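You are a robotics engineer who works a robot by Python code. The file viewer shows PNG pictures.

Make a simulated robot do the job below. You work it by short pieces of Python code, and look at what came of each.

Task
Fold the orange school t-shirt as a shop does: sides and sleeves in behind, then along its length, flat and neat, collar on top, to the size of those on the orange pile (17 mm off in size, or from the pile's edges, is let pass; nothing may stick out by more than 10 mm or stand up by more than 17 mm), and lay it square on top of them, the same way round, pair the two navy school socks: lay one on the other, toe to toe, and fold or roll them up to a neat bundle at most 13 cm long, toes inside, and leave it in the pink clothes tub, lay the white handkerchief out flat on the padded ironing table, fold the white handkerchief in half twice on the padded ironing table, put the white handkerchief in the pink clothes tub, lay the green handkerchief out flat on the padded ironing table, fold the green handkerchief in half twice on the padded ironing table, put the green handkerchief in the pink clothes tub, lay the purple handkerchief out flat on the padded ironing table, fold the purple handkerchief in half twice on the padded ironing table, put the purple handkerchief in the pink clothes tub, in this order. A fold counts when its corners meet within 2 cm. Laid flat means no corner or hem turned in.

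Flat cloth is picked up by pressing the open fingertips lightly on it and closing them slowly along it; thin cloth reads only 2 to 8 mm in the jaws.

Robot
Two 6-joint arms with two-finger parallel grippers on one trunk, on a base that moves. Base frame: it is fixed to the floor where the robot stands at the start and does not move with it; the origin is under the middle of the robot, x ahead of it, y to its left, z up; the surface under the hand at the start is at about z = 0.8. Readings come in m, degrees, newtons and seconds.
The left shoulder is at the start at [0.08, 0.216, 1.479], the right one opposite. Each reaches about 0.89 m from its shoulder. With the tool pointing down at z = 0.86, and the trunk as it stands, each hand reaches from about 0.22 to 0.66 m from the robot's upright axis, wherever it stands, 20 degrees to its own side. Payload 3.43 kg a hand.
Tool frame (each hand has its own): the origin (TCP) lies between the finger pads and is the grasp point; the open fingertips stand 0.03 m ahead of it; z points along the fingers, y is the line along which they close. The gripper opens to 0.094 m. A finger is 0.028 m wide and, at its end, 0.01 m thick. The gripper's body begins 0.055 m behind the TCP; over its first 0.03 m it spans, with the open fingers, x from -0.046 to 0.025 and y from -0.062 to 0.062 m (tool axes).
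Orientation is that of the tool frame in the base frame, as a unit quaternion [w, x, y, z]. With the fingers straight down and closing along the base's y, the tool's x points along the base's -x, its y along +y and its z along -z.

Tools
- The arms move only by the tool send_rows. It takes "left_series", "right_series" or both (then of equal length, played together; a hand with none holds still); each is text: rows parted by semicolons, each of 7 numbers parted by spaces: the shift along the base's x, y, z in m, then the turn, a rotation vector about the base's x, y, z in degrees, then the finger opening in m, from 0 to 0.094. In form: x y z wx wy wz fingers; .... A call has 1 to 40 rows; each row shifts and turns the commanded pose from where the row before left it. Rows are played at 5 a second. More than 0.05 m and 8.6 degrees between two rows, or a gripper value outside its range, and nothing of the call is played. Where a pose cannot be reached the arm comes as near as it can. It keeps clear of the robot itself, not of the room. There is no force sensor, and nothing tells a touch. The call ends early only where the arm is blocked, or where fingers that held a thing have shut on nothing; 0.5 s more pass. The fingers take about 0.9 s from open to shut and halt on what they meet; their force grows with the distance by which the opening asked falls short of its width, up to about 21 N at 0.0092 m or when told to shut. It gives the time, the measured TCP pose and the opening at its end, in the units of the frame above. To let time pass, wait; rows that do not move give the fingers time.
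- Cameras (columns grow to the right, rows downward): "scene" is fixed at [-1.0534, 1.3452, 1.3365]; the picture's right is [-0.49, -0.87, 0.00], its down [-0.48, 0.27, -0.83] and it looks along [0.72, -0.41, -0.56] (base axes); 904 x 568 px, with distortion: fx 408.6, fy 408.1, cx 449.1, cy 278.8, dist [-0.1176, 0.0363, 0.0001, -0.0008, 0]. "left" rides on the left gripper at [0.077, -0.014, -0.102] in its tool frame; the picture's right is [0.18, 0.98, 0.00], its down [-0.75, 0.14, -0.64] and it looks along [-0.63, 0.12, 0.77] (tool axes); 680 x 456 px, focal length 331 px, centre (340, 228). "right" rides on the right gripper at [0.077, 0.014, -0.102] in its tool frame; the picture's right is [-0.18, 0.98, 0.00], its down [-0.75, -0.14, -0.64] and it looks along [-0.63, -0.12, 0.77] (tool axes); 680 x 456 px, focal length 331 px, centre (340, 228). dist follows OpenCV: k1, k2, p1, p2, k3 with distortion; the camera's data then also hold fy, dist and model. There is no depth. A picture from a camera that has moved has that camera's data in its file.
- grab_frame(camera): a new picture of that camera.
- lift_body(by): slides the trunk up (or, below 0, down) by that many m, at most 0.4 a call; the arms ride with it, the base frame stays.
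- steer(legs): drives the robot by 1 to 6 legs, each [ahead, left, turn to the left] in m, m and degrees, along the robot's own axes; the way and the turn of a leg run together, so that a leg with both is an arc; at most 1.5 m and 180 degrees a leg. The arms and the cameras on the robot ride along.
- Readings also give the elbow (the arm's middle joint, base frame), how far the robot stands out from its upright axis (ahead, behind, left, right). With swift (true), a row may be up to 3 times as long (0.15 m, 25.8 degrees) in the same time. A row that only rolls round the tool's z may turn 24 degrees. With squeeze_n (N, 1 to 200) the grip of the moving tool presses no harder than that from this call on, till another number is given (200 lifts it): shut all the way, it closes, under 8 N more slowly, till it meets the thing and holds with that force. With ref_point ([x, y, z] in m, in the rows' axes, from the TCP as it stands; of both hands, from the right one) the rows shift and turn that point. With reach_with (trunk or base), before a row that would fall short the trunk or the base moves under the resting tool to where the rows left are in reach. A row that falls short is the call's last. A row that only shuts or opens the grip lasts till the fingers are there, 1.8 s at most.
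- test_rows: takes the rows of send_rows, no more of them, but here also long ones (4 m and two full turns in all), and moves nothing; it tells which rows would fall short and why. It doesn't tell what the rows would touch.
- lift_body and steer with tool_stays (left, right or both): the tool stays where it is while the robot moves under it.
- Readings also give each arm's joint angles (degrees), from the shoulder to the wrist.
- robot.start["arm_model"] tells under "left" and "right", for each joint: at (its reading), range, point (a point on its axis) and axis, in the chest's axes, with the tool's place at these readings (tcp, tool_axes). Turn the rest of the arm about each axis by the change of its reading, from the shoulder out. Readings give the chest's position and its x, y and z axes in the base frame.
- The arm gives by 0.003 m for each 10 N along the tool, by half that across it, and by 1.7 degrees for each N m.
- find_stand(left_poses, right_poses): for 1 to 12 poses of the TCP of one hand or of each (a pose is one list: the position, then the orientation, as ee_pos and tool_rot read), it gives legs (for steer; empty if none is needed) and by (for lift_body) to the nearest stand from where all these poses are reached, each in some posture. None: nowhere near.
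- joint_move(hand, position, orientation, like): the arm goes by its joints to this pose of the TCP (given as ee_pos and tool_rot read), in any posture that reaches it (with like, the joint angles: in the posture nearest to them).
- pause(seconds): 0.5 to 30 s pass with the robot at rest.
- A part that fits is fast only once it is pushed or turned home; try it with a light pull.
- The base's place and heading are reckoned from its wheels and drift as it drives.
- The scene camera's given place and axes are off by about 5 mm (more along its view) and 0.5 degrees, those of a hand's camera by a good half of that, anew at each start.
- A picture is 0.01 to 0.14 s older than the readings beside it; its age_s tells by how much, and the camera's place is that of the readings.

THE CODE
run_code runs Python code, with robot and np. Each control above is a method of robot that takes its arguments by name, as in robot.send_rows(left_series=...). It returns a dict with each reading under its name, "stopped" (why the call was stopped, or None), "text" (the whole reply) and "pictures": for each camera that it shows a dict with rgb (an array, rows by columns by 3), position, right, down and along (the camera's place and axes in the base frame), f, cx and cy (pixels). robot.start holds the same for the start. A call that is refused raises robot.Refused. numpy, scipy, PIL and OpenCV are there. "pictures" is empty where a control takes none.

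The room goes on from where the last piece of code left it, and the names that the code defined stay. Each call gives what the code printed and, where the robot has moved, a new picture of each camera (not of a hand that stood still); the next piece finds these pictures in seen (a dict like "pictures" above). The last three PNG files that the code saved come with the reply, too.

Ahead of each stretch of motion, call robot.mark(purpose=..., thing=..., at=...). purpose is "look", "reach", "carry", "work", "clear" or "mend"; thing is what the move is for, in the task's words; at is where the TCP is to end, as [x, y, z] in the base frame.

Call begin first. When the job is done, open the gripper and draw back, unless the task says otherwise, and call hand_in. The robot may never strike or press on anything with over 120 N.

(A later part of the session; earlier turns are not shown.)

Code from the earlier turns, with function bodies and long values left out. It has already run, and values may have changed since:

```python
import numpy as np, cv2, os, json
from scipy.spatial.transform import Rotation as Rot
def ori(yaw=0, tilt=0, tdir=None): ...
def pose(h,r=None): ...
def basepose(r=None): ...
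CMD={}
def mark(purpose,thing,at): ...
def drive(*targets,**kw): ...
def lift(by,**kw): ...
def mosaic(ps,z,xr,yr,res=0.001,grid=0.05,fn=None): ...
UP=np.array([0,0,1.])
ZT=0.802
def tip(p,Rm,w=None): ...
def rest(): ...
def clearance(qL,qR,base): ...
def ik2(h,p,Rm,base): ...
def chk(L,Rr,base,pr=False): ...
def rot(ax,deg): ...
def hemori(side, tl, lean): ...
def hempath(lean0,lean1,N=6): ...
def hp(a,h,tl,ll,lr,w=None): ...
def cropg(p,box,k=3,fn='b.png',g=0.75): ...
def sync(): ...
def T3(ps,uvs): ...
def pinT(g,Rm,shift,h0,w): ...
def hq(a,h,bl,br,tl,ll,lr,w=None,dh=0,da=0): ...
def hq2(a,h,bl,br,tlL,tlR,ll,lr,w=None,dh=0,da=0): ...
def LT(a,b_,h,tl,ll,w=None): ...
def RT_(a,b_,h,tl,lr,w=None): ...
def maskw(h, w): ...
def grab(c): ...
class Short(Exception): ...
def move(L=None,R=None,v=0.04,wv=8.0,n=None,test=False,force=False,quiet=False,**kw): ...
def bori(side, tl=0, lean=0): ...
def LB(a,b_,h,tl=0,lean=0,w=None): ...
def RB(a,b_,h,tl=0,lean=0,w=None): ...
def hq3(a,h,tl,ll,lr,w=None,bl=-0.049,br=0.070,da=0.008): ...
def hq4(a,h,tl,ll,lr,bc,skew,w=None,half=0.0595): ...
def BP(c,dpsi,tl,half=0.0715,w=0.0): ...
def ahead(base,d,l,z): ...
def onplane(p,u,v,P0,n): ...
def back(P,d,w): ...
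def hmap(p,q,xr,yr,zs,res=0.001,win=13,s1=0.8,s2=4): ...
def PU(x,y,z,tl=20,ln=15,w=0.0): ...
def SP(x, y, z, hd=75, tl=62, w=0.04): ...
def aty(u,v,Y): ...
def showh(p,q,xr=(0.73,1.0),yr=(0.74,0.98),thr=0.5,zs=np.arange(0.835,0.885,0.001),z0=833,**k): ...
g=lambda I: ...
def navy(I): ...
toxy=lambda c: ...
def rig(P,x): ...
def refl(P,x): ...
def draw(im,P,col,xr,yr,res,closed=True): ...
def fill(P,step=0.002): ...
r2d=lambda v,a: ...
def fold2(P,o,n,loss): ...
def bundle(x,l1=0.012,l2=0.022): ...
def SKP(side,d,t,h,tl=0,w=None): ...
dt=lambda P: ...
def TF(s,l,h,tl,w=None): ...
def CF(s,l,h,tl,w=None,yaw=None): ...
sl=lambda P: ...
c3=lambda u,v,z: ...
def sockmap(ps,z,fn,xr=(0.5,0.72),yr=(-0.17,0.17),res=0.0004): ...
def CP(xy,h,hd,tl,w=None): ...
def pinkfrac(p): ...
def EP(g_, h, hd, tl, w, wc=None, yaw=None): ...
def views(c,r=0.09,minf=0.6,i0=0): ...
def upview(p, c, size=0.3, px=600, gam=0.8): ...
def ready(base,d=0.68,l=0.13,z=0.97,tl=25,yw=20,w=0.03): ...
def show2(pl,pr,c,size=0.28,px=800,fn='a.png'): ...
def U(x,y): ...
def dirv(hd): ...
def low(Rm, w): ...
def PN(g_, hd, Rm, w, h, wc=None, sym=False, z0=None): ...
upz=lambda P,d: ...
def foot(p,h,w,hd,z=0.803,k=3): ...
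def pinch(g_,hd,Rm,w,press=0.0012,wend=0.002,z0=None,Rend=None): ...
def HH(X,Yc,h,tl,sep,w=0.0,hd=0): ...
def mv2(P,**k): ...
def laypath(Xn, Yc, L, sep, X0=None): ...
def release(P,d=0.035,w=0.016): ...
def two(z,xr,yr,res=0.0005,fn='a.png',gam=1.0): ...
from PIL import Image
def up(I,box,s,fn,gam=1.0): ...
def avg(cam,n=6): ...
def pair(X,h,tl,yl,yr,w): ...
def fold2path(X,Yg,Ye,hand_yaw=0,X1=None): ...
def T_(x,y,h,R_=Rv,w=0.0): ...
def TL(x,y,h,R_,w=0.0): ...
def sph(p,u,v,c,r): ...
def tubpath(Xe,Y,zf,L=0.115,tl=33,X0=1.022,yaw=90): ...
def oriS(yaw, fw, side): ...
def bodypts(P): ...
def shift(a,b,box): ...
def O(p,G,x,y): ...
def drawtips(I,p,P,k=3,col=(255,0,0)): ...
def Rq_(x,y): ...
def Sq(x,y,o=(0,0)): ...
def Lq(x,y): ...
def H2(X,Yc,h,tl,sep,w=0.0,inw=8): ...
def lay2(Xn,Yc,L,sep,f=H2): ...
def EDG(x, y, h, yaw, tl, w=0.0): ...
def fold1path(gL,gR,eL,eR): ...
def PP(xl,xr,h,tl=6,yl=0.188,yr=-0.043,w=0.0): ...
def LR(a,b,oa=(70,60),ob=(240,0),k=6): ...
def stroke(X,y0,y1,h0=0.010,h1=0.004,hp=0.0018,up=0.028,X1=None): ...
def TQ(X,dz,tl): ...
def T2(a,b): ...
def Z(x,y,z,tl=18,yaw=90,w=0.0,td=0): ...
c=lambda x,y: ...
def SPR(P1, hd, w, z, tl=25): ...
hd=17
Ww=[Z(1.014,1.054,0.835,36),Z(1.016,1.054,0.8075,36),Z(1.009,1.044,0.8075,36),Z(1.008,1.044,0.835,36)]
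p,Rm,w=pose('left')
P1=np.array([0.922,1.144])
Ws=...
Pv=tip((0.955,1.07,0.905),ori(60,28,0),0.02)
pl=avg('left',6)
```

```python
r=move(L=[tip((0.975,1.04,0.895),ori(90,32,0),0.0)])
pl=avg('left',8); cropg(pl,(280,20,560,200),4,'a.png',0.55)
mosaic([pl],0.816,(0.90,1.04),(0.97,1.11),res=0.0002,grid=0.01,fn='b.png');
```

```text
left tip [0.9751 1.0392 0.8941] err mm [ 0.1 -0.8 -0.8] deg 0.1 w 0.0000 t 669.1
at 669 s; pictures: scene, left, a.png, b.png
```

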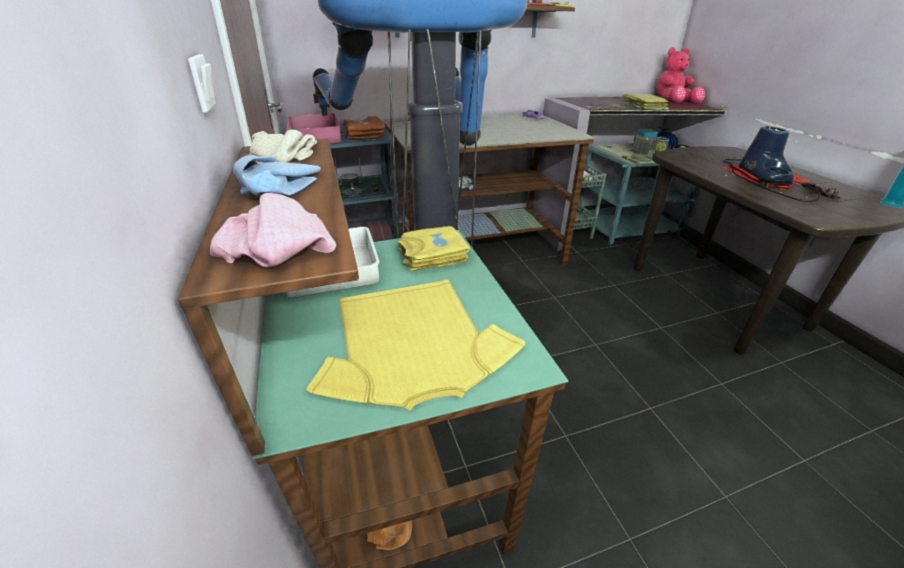

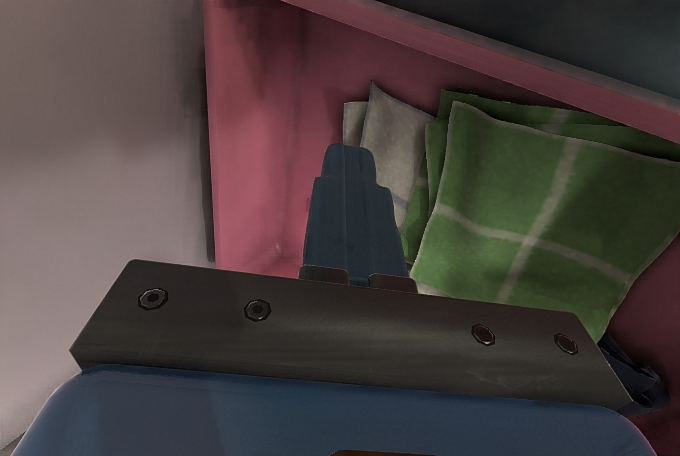

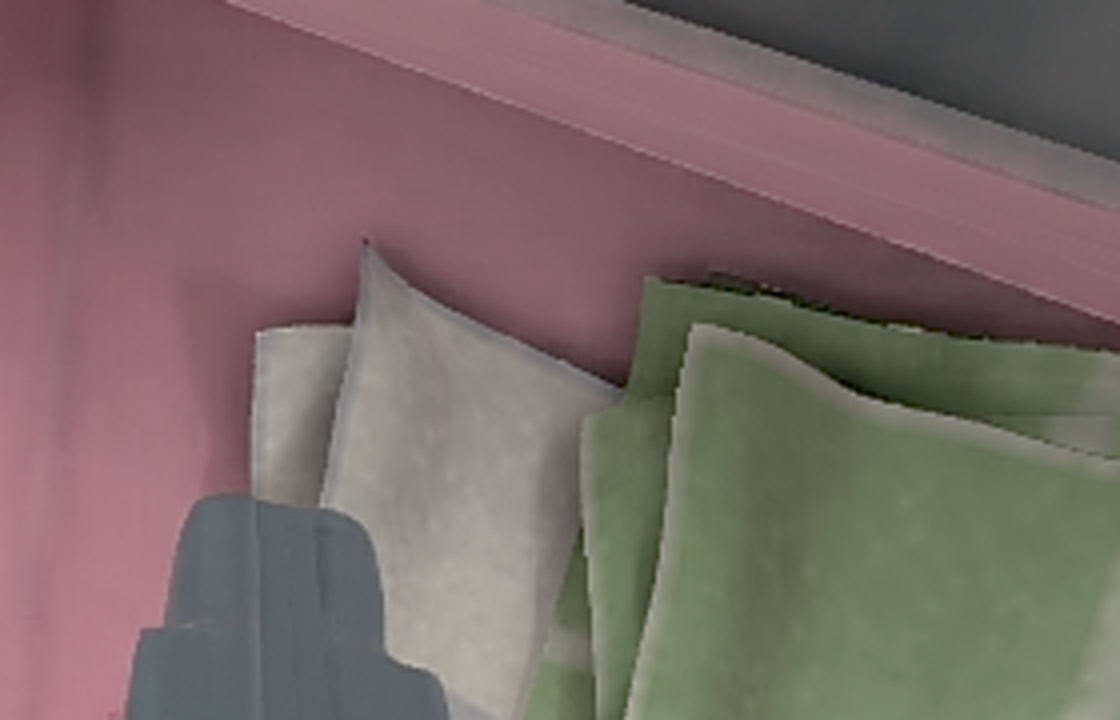

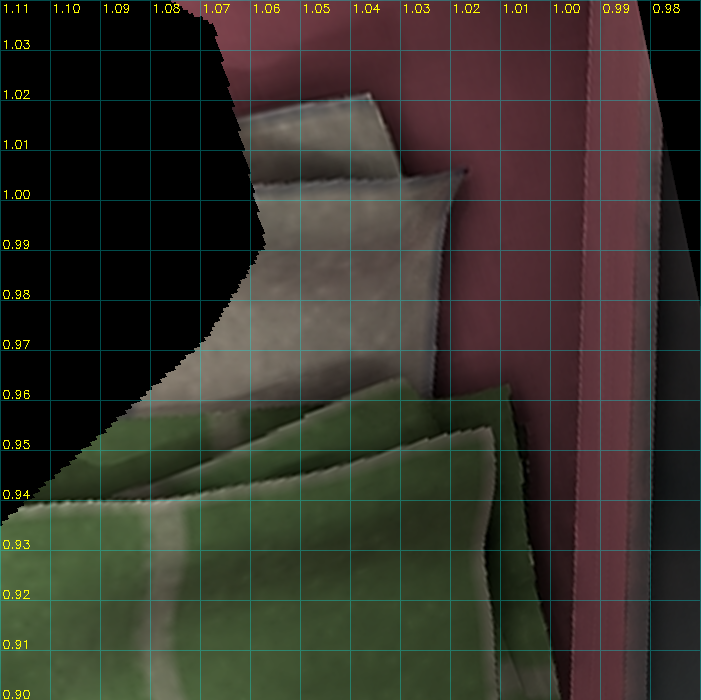

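```python
Ww=[Z(1.019,1.051,0.83,40),Z(1.021,1.051,0.8068,40),Z(1.011,1.042,0.8068,40),Z(1.009,1.042,0.83,38)]
Wg=[Z(0.966,1.046,0.832,32),Z(0.964,1.046,0.8088,32),Z(0.963,1.034,0.8088,32),Z(0.964,1.034,0.835,32)]
Pv=tip((0.975,1.04,0.895),ori(90,32,0),0.0)
print(chk(Ww+Wg,[CMD['right']]*8,(0.1795,0.7273,-0.7,1.27)))
r=move(L=Ww+Wg+[Pv],v=0.03,n=[2,2,3,1,2,2,3,1,2])
pl=avg('left',8); cropg(pl,(280,20,560,200),4,'a.png',0.55)
mosaic([pl],0.816,(0.90,1.04),(0.97,1.11),res=0.0002,grid=0.01,fn='b.png');
```

```text
[(0, 0, 327), (0, 0, 327), (0, 0, 327), (0, 0, 327), (0, 0, 327), (0, 0, 327), (0, 0, 327), (0, 0, 327)]
left tip [0.9749 1.0394 0.8944] err mm [-0.2 -0.4 -0.6] deg 0.4 w 0.0000 t 673.3
at 673 s; pictures: scene, a.png, b.png
```

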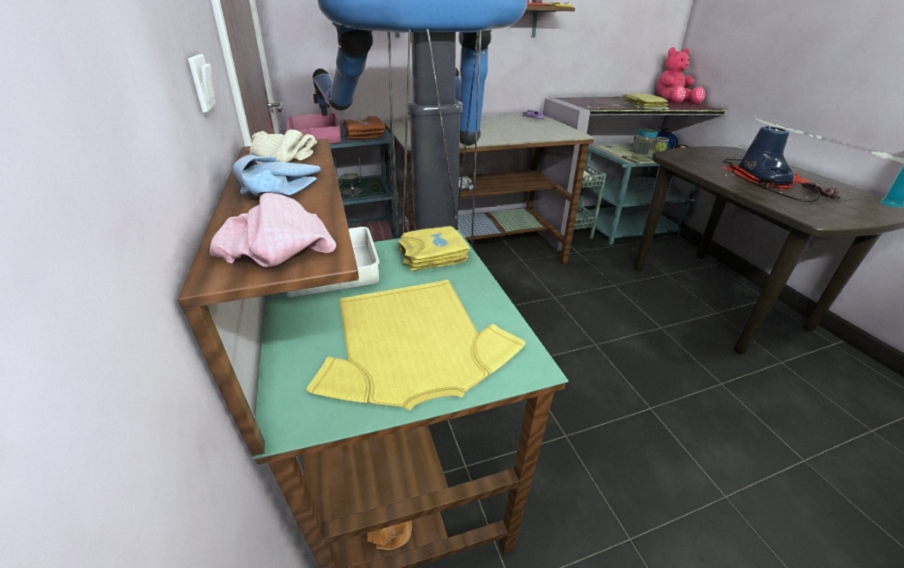

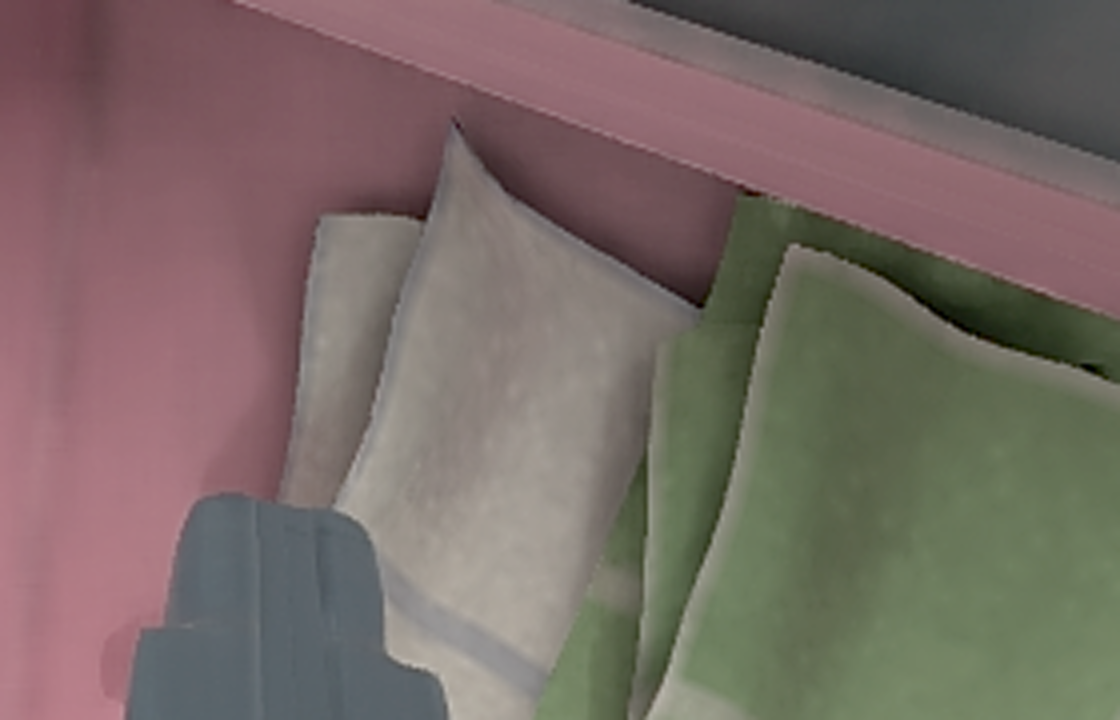

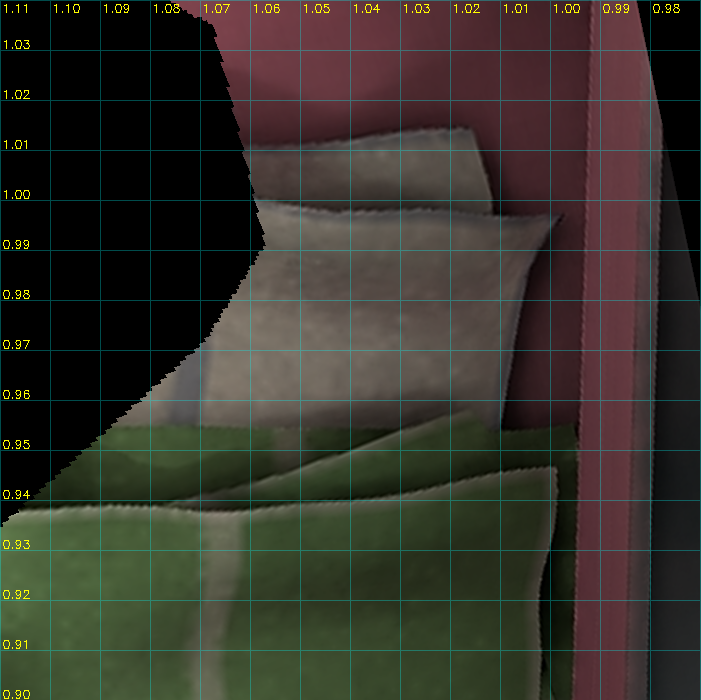

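```python
mark('clear','green handkerchief',(0.80,0.93,1.02))
r=move(L=[tip((0.93,1.075,0.99),ori(65,28,0),0.02)])
pl=avg('left',4); mosaic([pl],0.818,(0.74,1.08),(0.94,1.26),res=0.0004,fn='b.png')
b=basepose()
PLr=tip((b[0]+0.60,b[1]+0.17,0.985),ori(-25,32,-10),0.04)
print(chk([PLr],[CMD['right']],b,True))
```

```text
left tip [0.9294 1.0749 0.9891] err mm [-0.7 -0.2 -0.9] deg 0.2 w 0.0200 t 674.6
[  -3.   23.    0.  120.    4. -111.  -19.] [   0.    1.    0.  136.    6. -107.  -18.] (0, 0, 263)
[(0, 0, 263)]
at 675 s; pictures: scene, left, b.png
```

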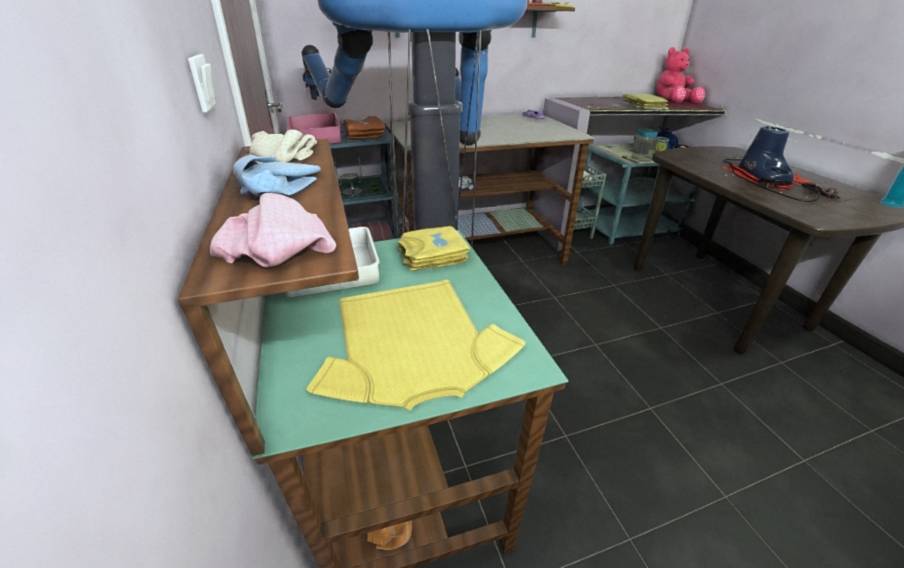

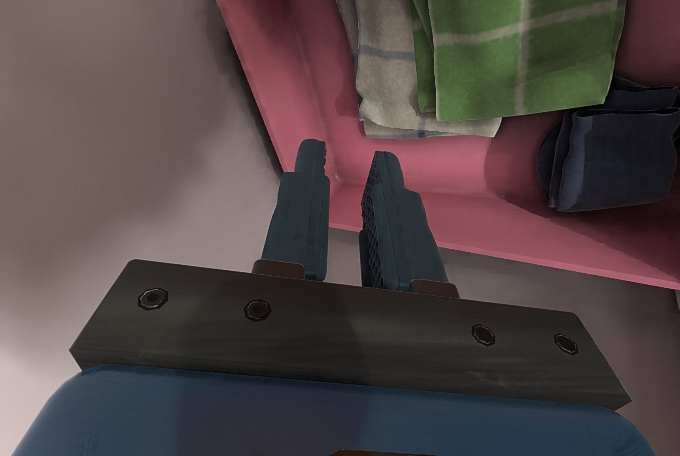

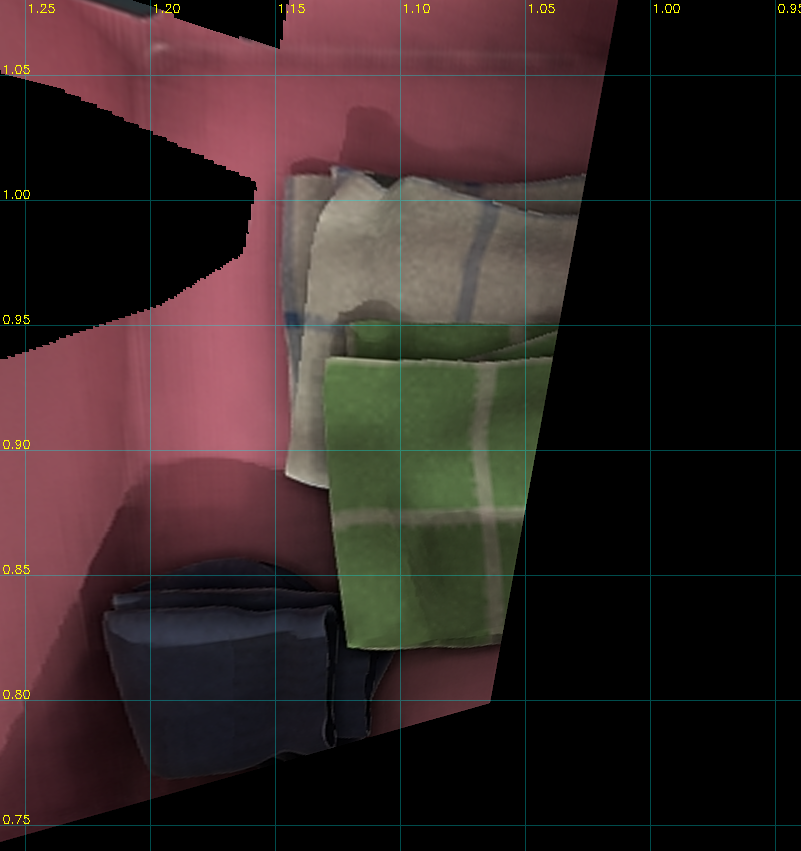

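```python
def SP2(Pa,Pb,za,zb,tl,dw=0.0,up=0.0):
    # near corners of the +y finger at Pa, of the -y finger at Pb; dw: extra opening
    v=np.r_[Pa,za]-np.r_[Pb,zb]; s=np.linalg.norm(v); hd_=np.degrees(np.arctan2(v[1],v[0]))-90
    R_=Rot.from_rotvec(dirv(hd_)*np.arcsin(v[2]/s)).as_matrix()@ori(hd_,tl,hd_)
    c=(np.r_[Pa,za]+np.r_[Pb,zb])/2+up*UP
    return tip(c-0.012*R_[:,0],R_,s-0.01+dw)
Pg=SP2((0.944,1.105),(0.949,1.034),0.8083,0.8085,27,up=0.04)
print(Pg[1][:,1],Pg[2],chk([Pg],[CMD['right']],basepose(),True))
mark('mend','green handkerchief',(0.945,1.07,0.84))
r=move(L=[upz(Pg,0.06),Pg])
pl=avg('left',6); mosaic([pl],0.814,(0.88,1.04),(0.97,1.17),res=0.00025,grid=0.01,fn='b.png');
```

```text
[ 12.  45.   0.  56.   4. -74.  -8.] [   0.    1.    0.  136.    6. -107.  -18.] (0, 0, 327)
[-0.0702  0.9975 -0.0028] 0.061176119590772814 [(0, 0, 327)]
left tip [0.9566 1.0708 0.8527] err mm [-0.4  0.6 -1.1] deg 0.2 w 0.0608 t 677.1
at 677 s; pictures: scene, left, b.png
```

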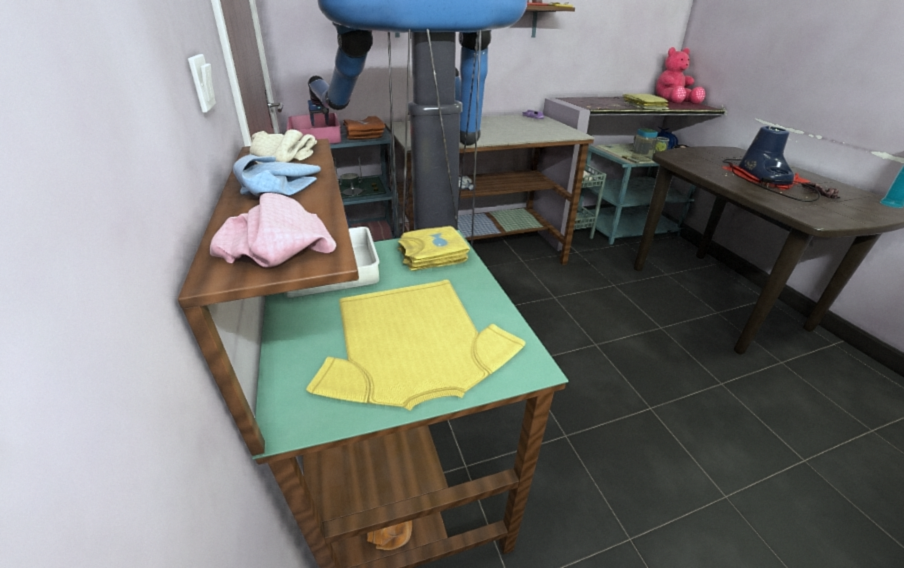

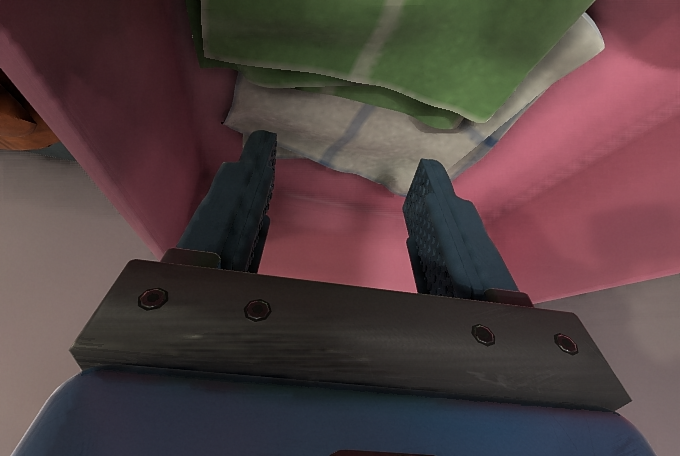

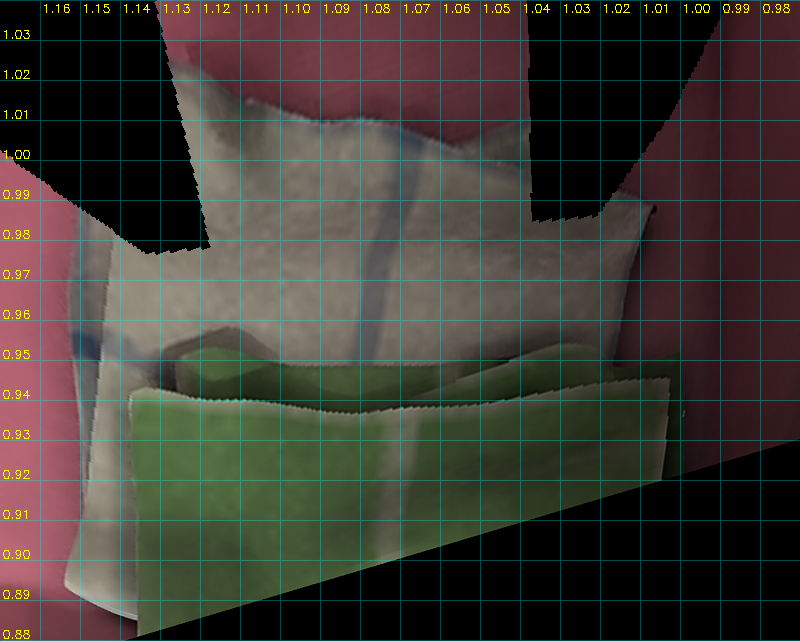

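```python
a=((0.9445,1.108),(0.9478,1.036),0.8088,0.8088,27); b=((0.992,1.108),(1.003,1.037),0.8083,0.8068,36)
W=[SP2(*a,up=0.012),SP2(*a),SP2(*a,dw=0.016),SP2(*a,dw=0.016),SP2(*a,dw=0.016,up=0.022),SP2(*b,up=0.022),SP2(*b),SP2(*b,dw=0.012),SP2(*b,dw=0.012),SP2(*b,dw=0.012,up=0.03)]
Pv=tip((0.965,1.05,0.905),ori(75,32,0),0.03)
print(chk(W,[CMD['right']]*len(W),basepose()))
for P in W: bb=bodypts(P); print(bb[:,0].min().round(3),bb[:,1].min().round(3),bb[:,2].min().round(3),(P[0]+P[1]@[0.077,-0.014,-0.102]).round(3))
r=move(L=W+[upz(W[-1],0.05),Pv],n=[2,2,4,1,2,2,2,3,1,2,2,3])
pl=avg('left',8); cropg(pl,(260,0,540,180),4,'a.png',0.55)
mosaic([pl],0.814,(0.90,1.04),(0.97,1.11),res=0.0002,grid=0.01,fn='b.png');
```

```text
[(0, 0, 327), (0, 0, 327), (0, 0, 327), (0, 0, 327), (0, 0, 327), (0, 0, 327), (0, 0, 327), (0, 0, 327), (0, 0, 327), (0, 0, 327)]
0.88 1.007 0.891 [0.829 1.053 0.909]
0.88 1.007 0.879 [0.829 1.053 0.897]
0.88 1.007 0.879 [0.829 1.053 0.897]
0.88 1.007 0.879 [0.829 1.053 0.897]
0.88 1.007 0.901 [0.829 1.053 0.919]
0.911 0.998 0.889 [0.871 1.037 0.898]
0.911 0.998 0.867 [0.871 1.037 0.876]
0.911 0.998 0.867 [0.871 1.037 0.876]
0.911 0.998 0.867 [0.871 1.037 0.876]
0.911 0.998 0.897 [0.871 1.037 0.906]
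left tip [0.9647 1.0499 0.9049] err mm [-0.4 -0.2 -0.1] deg 0.3 w 0.0304 t 684.3
at 684 s; pictures: scene, left, a.png, b.png
```

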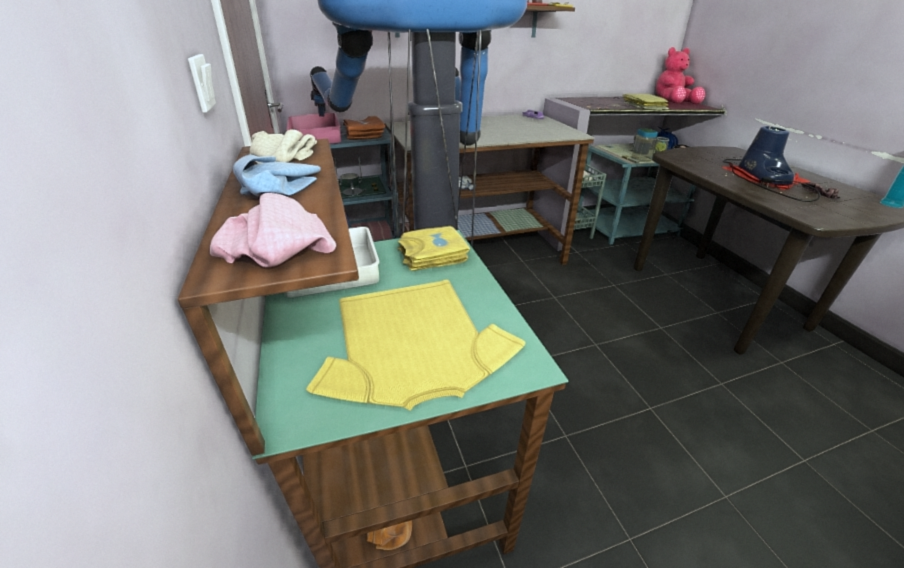

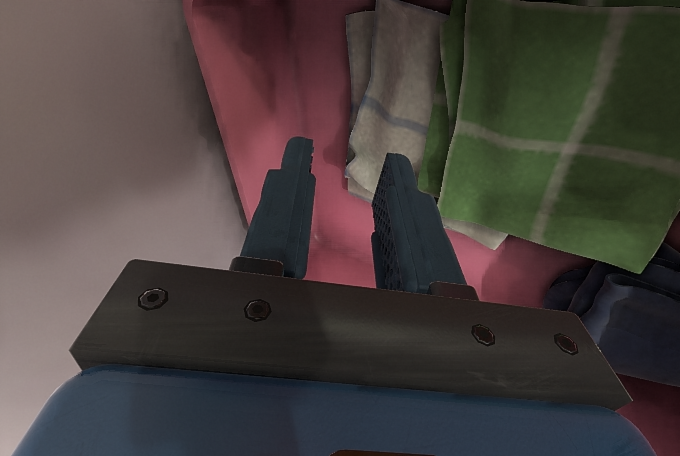

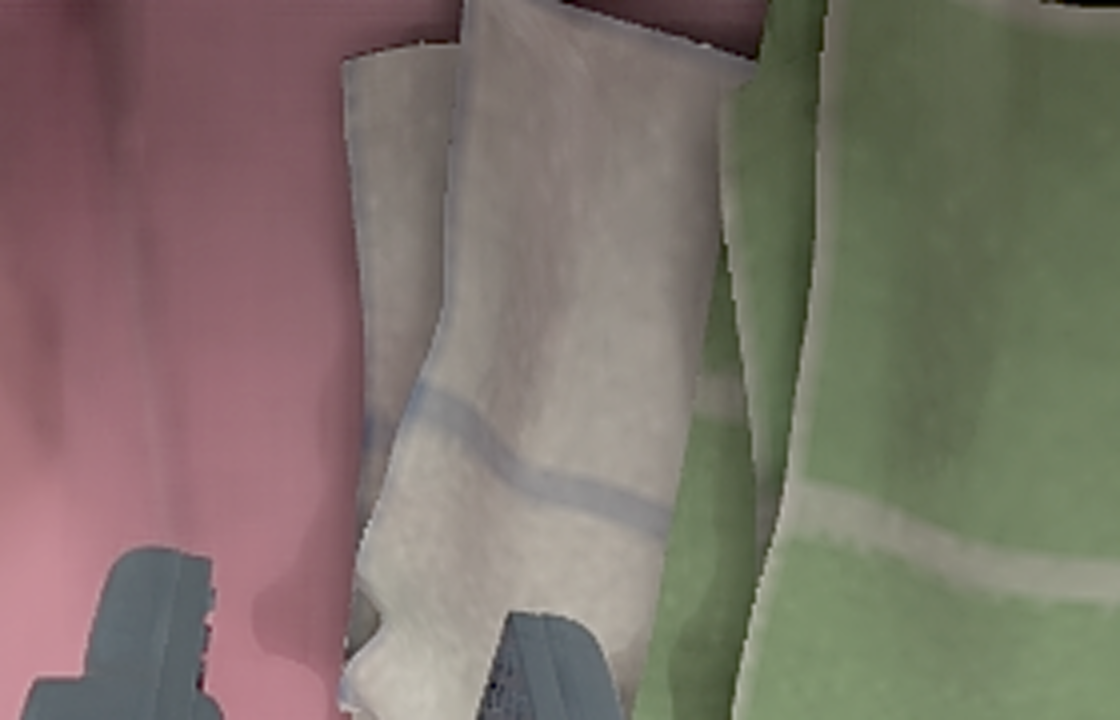

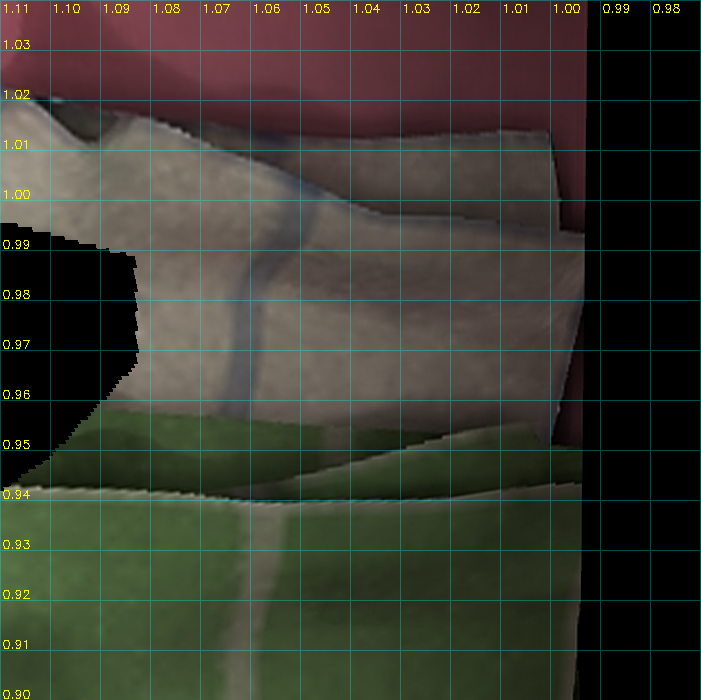

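```python
pl1=pl
mark('clear','green handkerchief',(0.80,0.90,1.0))
r=move(L=[tip((0.955,1.055,0.945),ori(15,26,0),0.04)])
pl=avg('left',8); 
a,GA=upview(pl,(0.975,1.005,0.812),0.13,800,0.5); Image.fromarray(a).save('a.png')
mosaic([pl],0.812,(0.90,1.04),(0.96,1.10),res=0.0002,grid=0.01,fn='b.png');
```

```text
left tip [0.954  1.055  0.9445] err mm [-0.9 -0.  -0.5] deg 0.4 w 0.0403 t 686.5
at 687 s; pictures: scene, left, a.png, b.png
```

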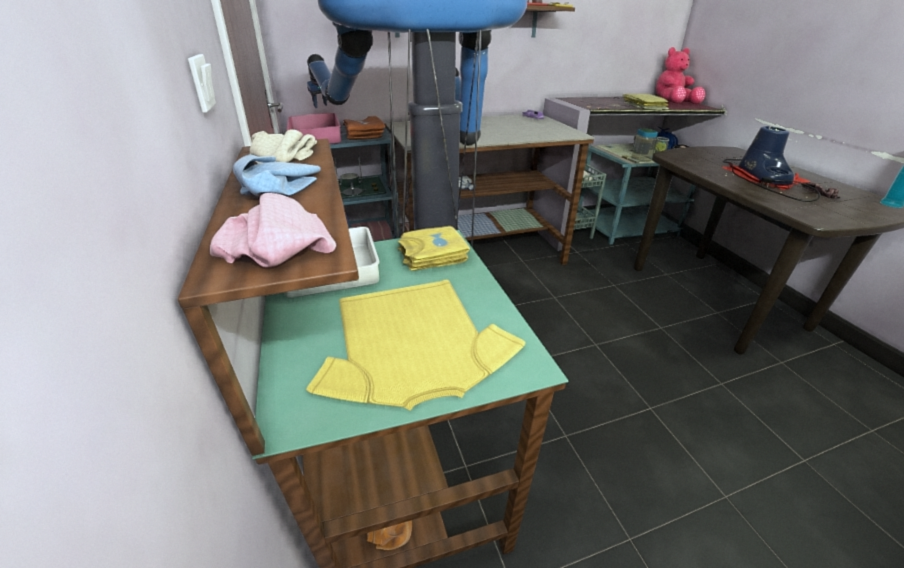

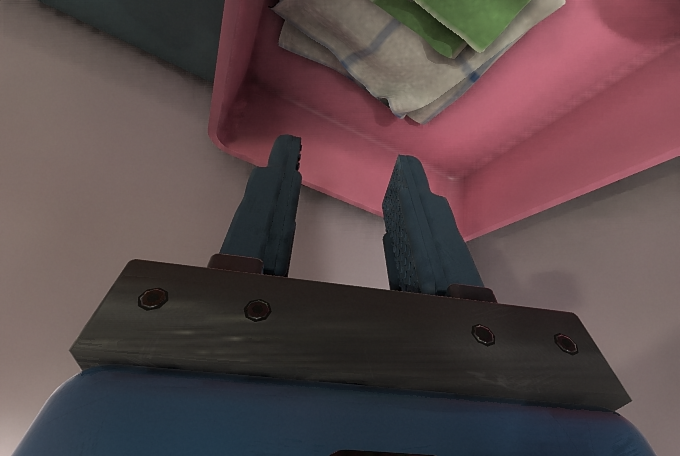

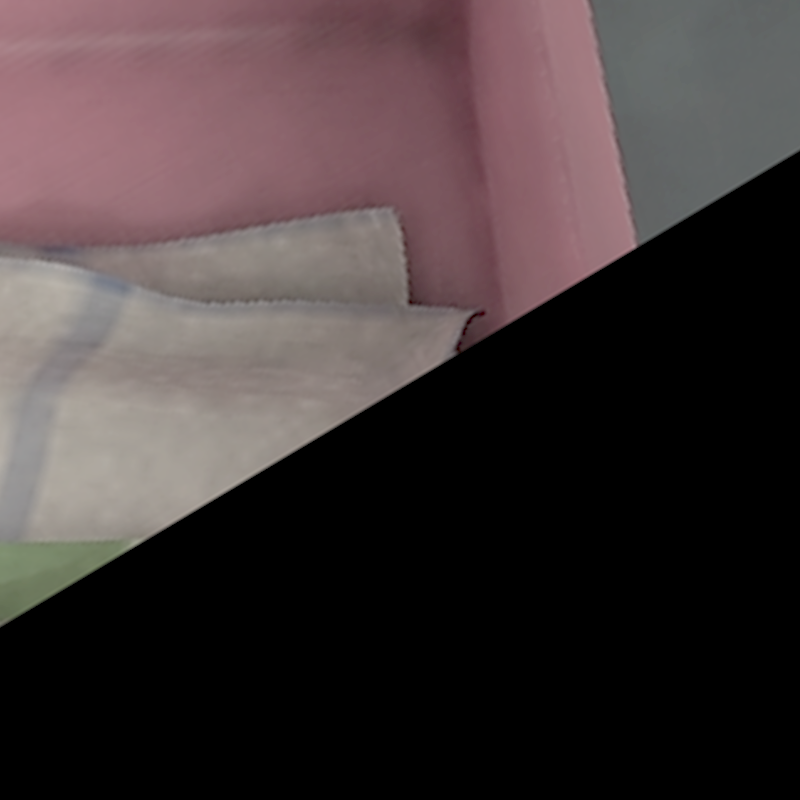

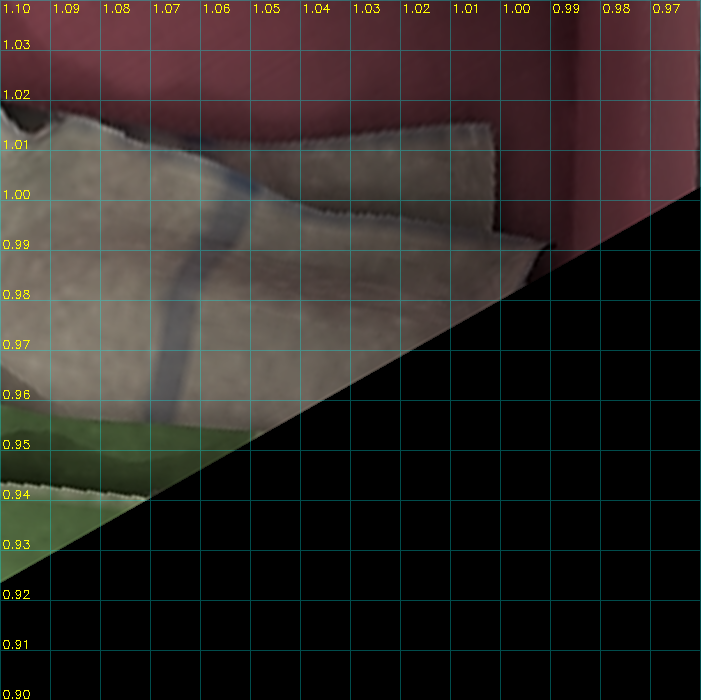

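```python
b=basepose()
PLr=tip((b[0]+0.62,b[1]+0.12,0.985),ori(-30,32,-20),0.04)
print(chk([PLr],[CMD['right']],b,True))
r=move(L=[tip((0.89,0.99,0.99),ori(0,28,0),0.04)])
pl=avg('left',8); mosaic([pl],0.814,(0.80,1.04),(0.94,1.18),res=0.0003,grid=0.01,fn='b.png');
```

```text
[  -6.   26.    0.  114.    7. -109.  -19.] [   0.    1.    0.  136.    6. -107.  -18.] (0, 0, 236)
[(0, 0, 236)]
left tip [0.8894 0.9902 0.9904] err mm [-0.6  0.1  0.4] deg 0.3 w 0.0403 t 688.1
at 688 s; pictures: scene, left, b.png
```

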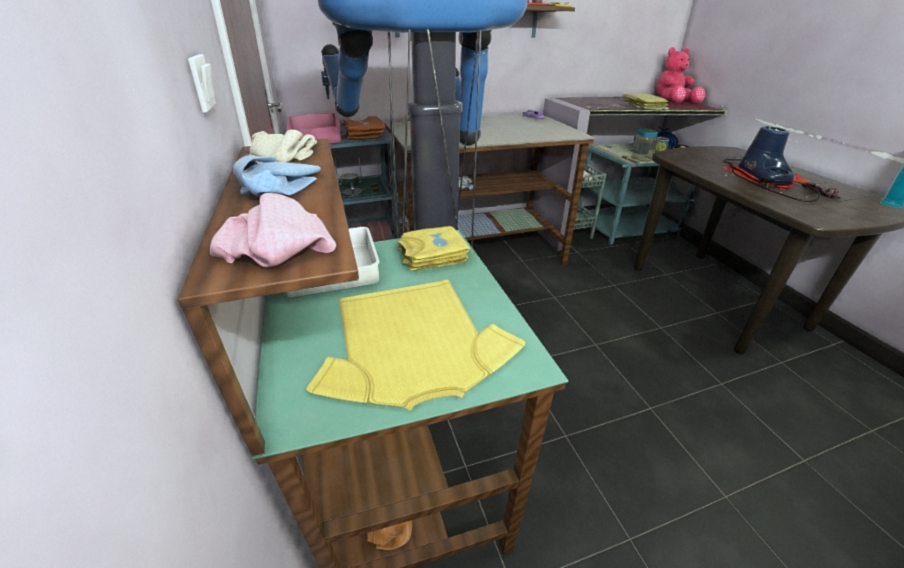

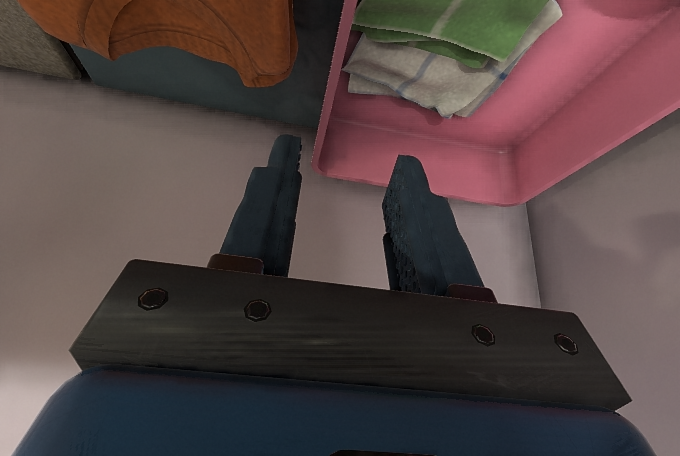

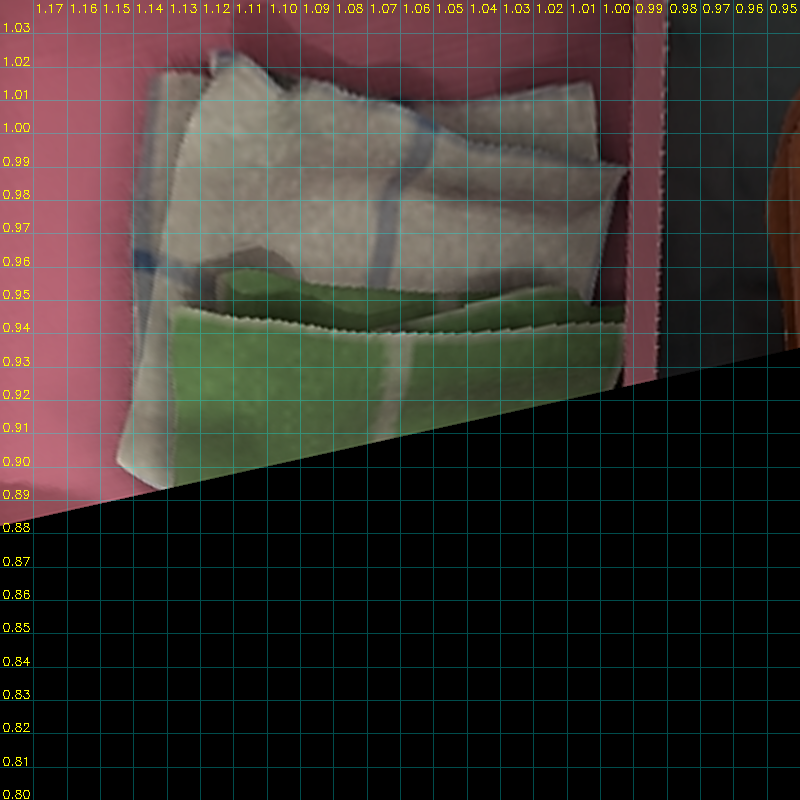

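```python
r=move(L=[PLr])
mark('reach','purple handkerchief',(0.95,-0.18,0.86))
r=drive((0.168,0.02,0))
pl=avg('left',3);pr=avg('right',3)
two(ZT+0.01,(0.80,1.10),(-0.34,-0.04),res=0.0005)
```

```text
left tip [0.799  0.8477 0.9845] err mm [-1.   0.2 -0.5] deg 0.4 w 0.0403 t 689.7
left [0.772  0.1574 1.0105] z-axis [ 0.5   -0.179 -0.847] yaw -27.8 w 0.0403 q [-6.5, 26.3, 0.0, 114.6, 7.2, -109.2, -18.3]
right [ 0.6346 -0.1743  0.9357] z-axis [ 0.492  0.088 -0.866] yaw 18.9 w 0.0301 q [0.6, 0.5, 0.0, 136.0, 5.7, -106.8, -17.9]
base [ 0.1687  0.0272 -0.2     1.2702] t 694.0 stopped None
at 694 s; pictures: scene, right, left, a.png
```

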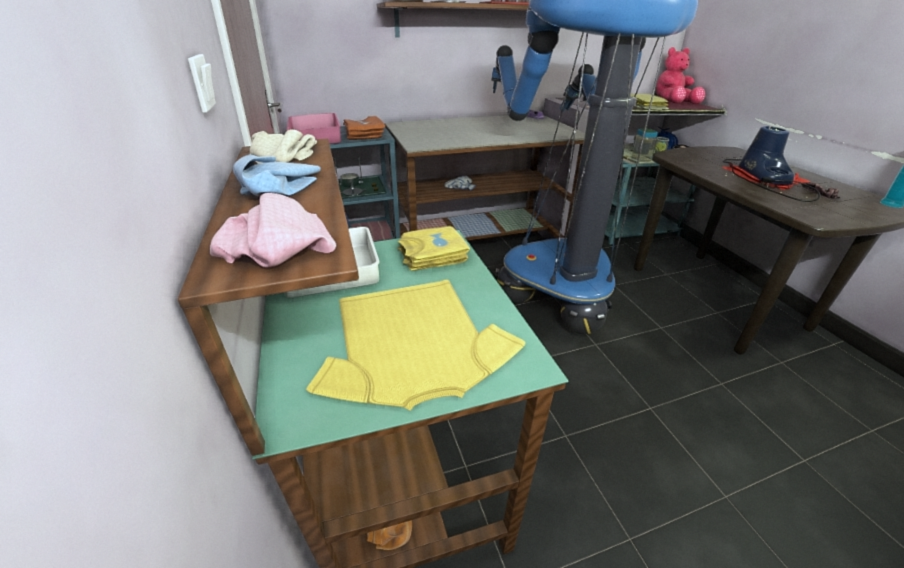

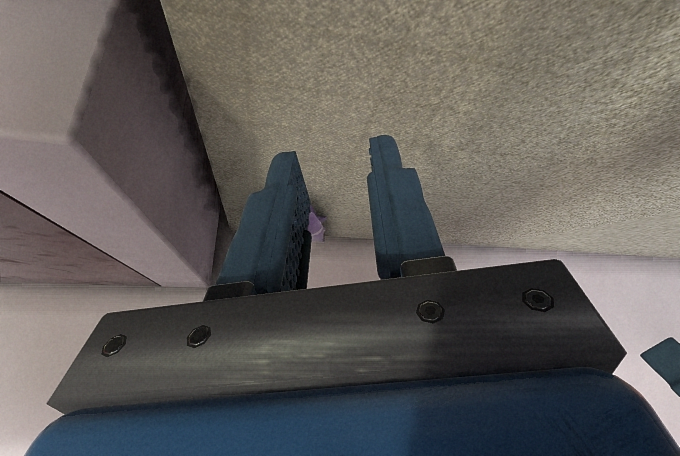

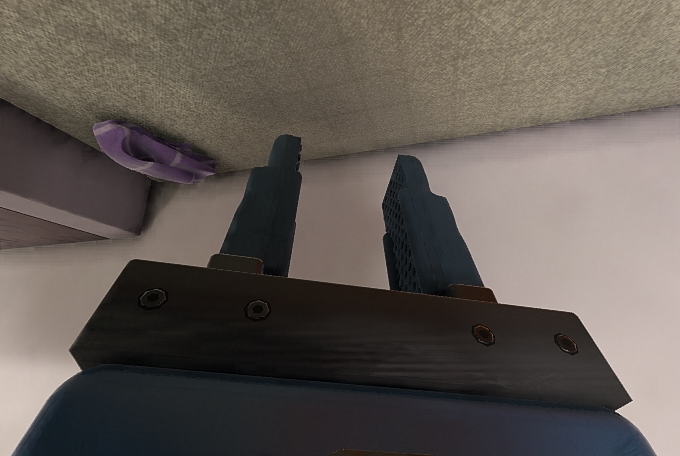

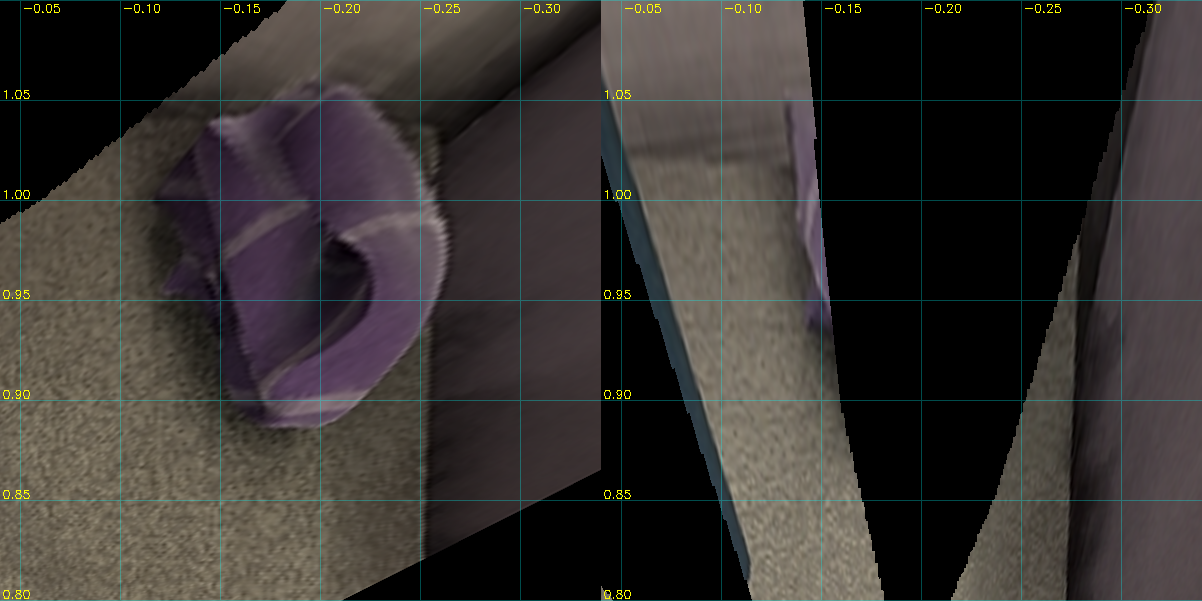

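```python
pl0=pl
b=basepose()
P=tip((0.925,-0.10,0.915),ori(-12,16,0),0.04)
print(chk([CMD['left']],[P],b,True))
r=move(R=[tip((0.80,-0.13,0.93),ori(3,26,0),0.04),P])
pr=avg('right',8); cropg(pr,(130,0,430,200),4,'a.png',0.6)
pl=avg('left',8); cropg(pl,(80,105,230,200),8,'b.png',0.55)
```

```text
[  -6.   26.    0.  114.    7. -109.  -18.] [ -8.  51.   0.  57.  -2. -93.  20.] (0, 0, 172)
[(0, 0, 172)]
right tip [ 0.9248 -0.1013  0.9152] err mm [-0.2 -1.3  0.2] deg 0.2 w 0.0402 t 696.2
at 696 s; pictures: scene, right, a.png, b.png
```

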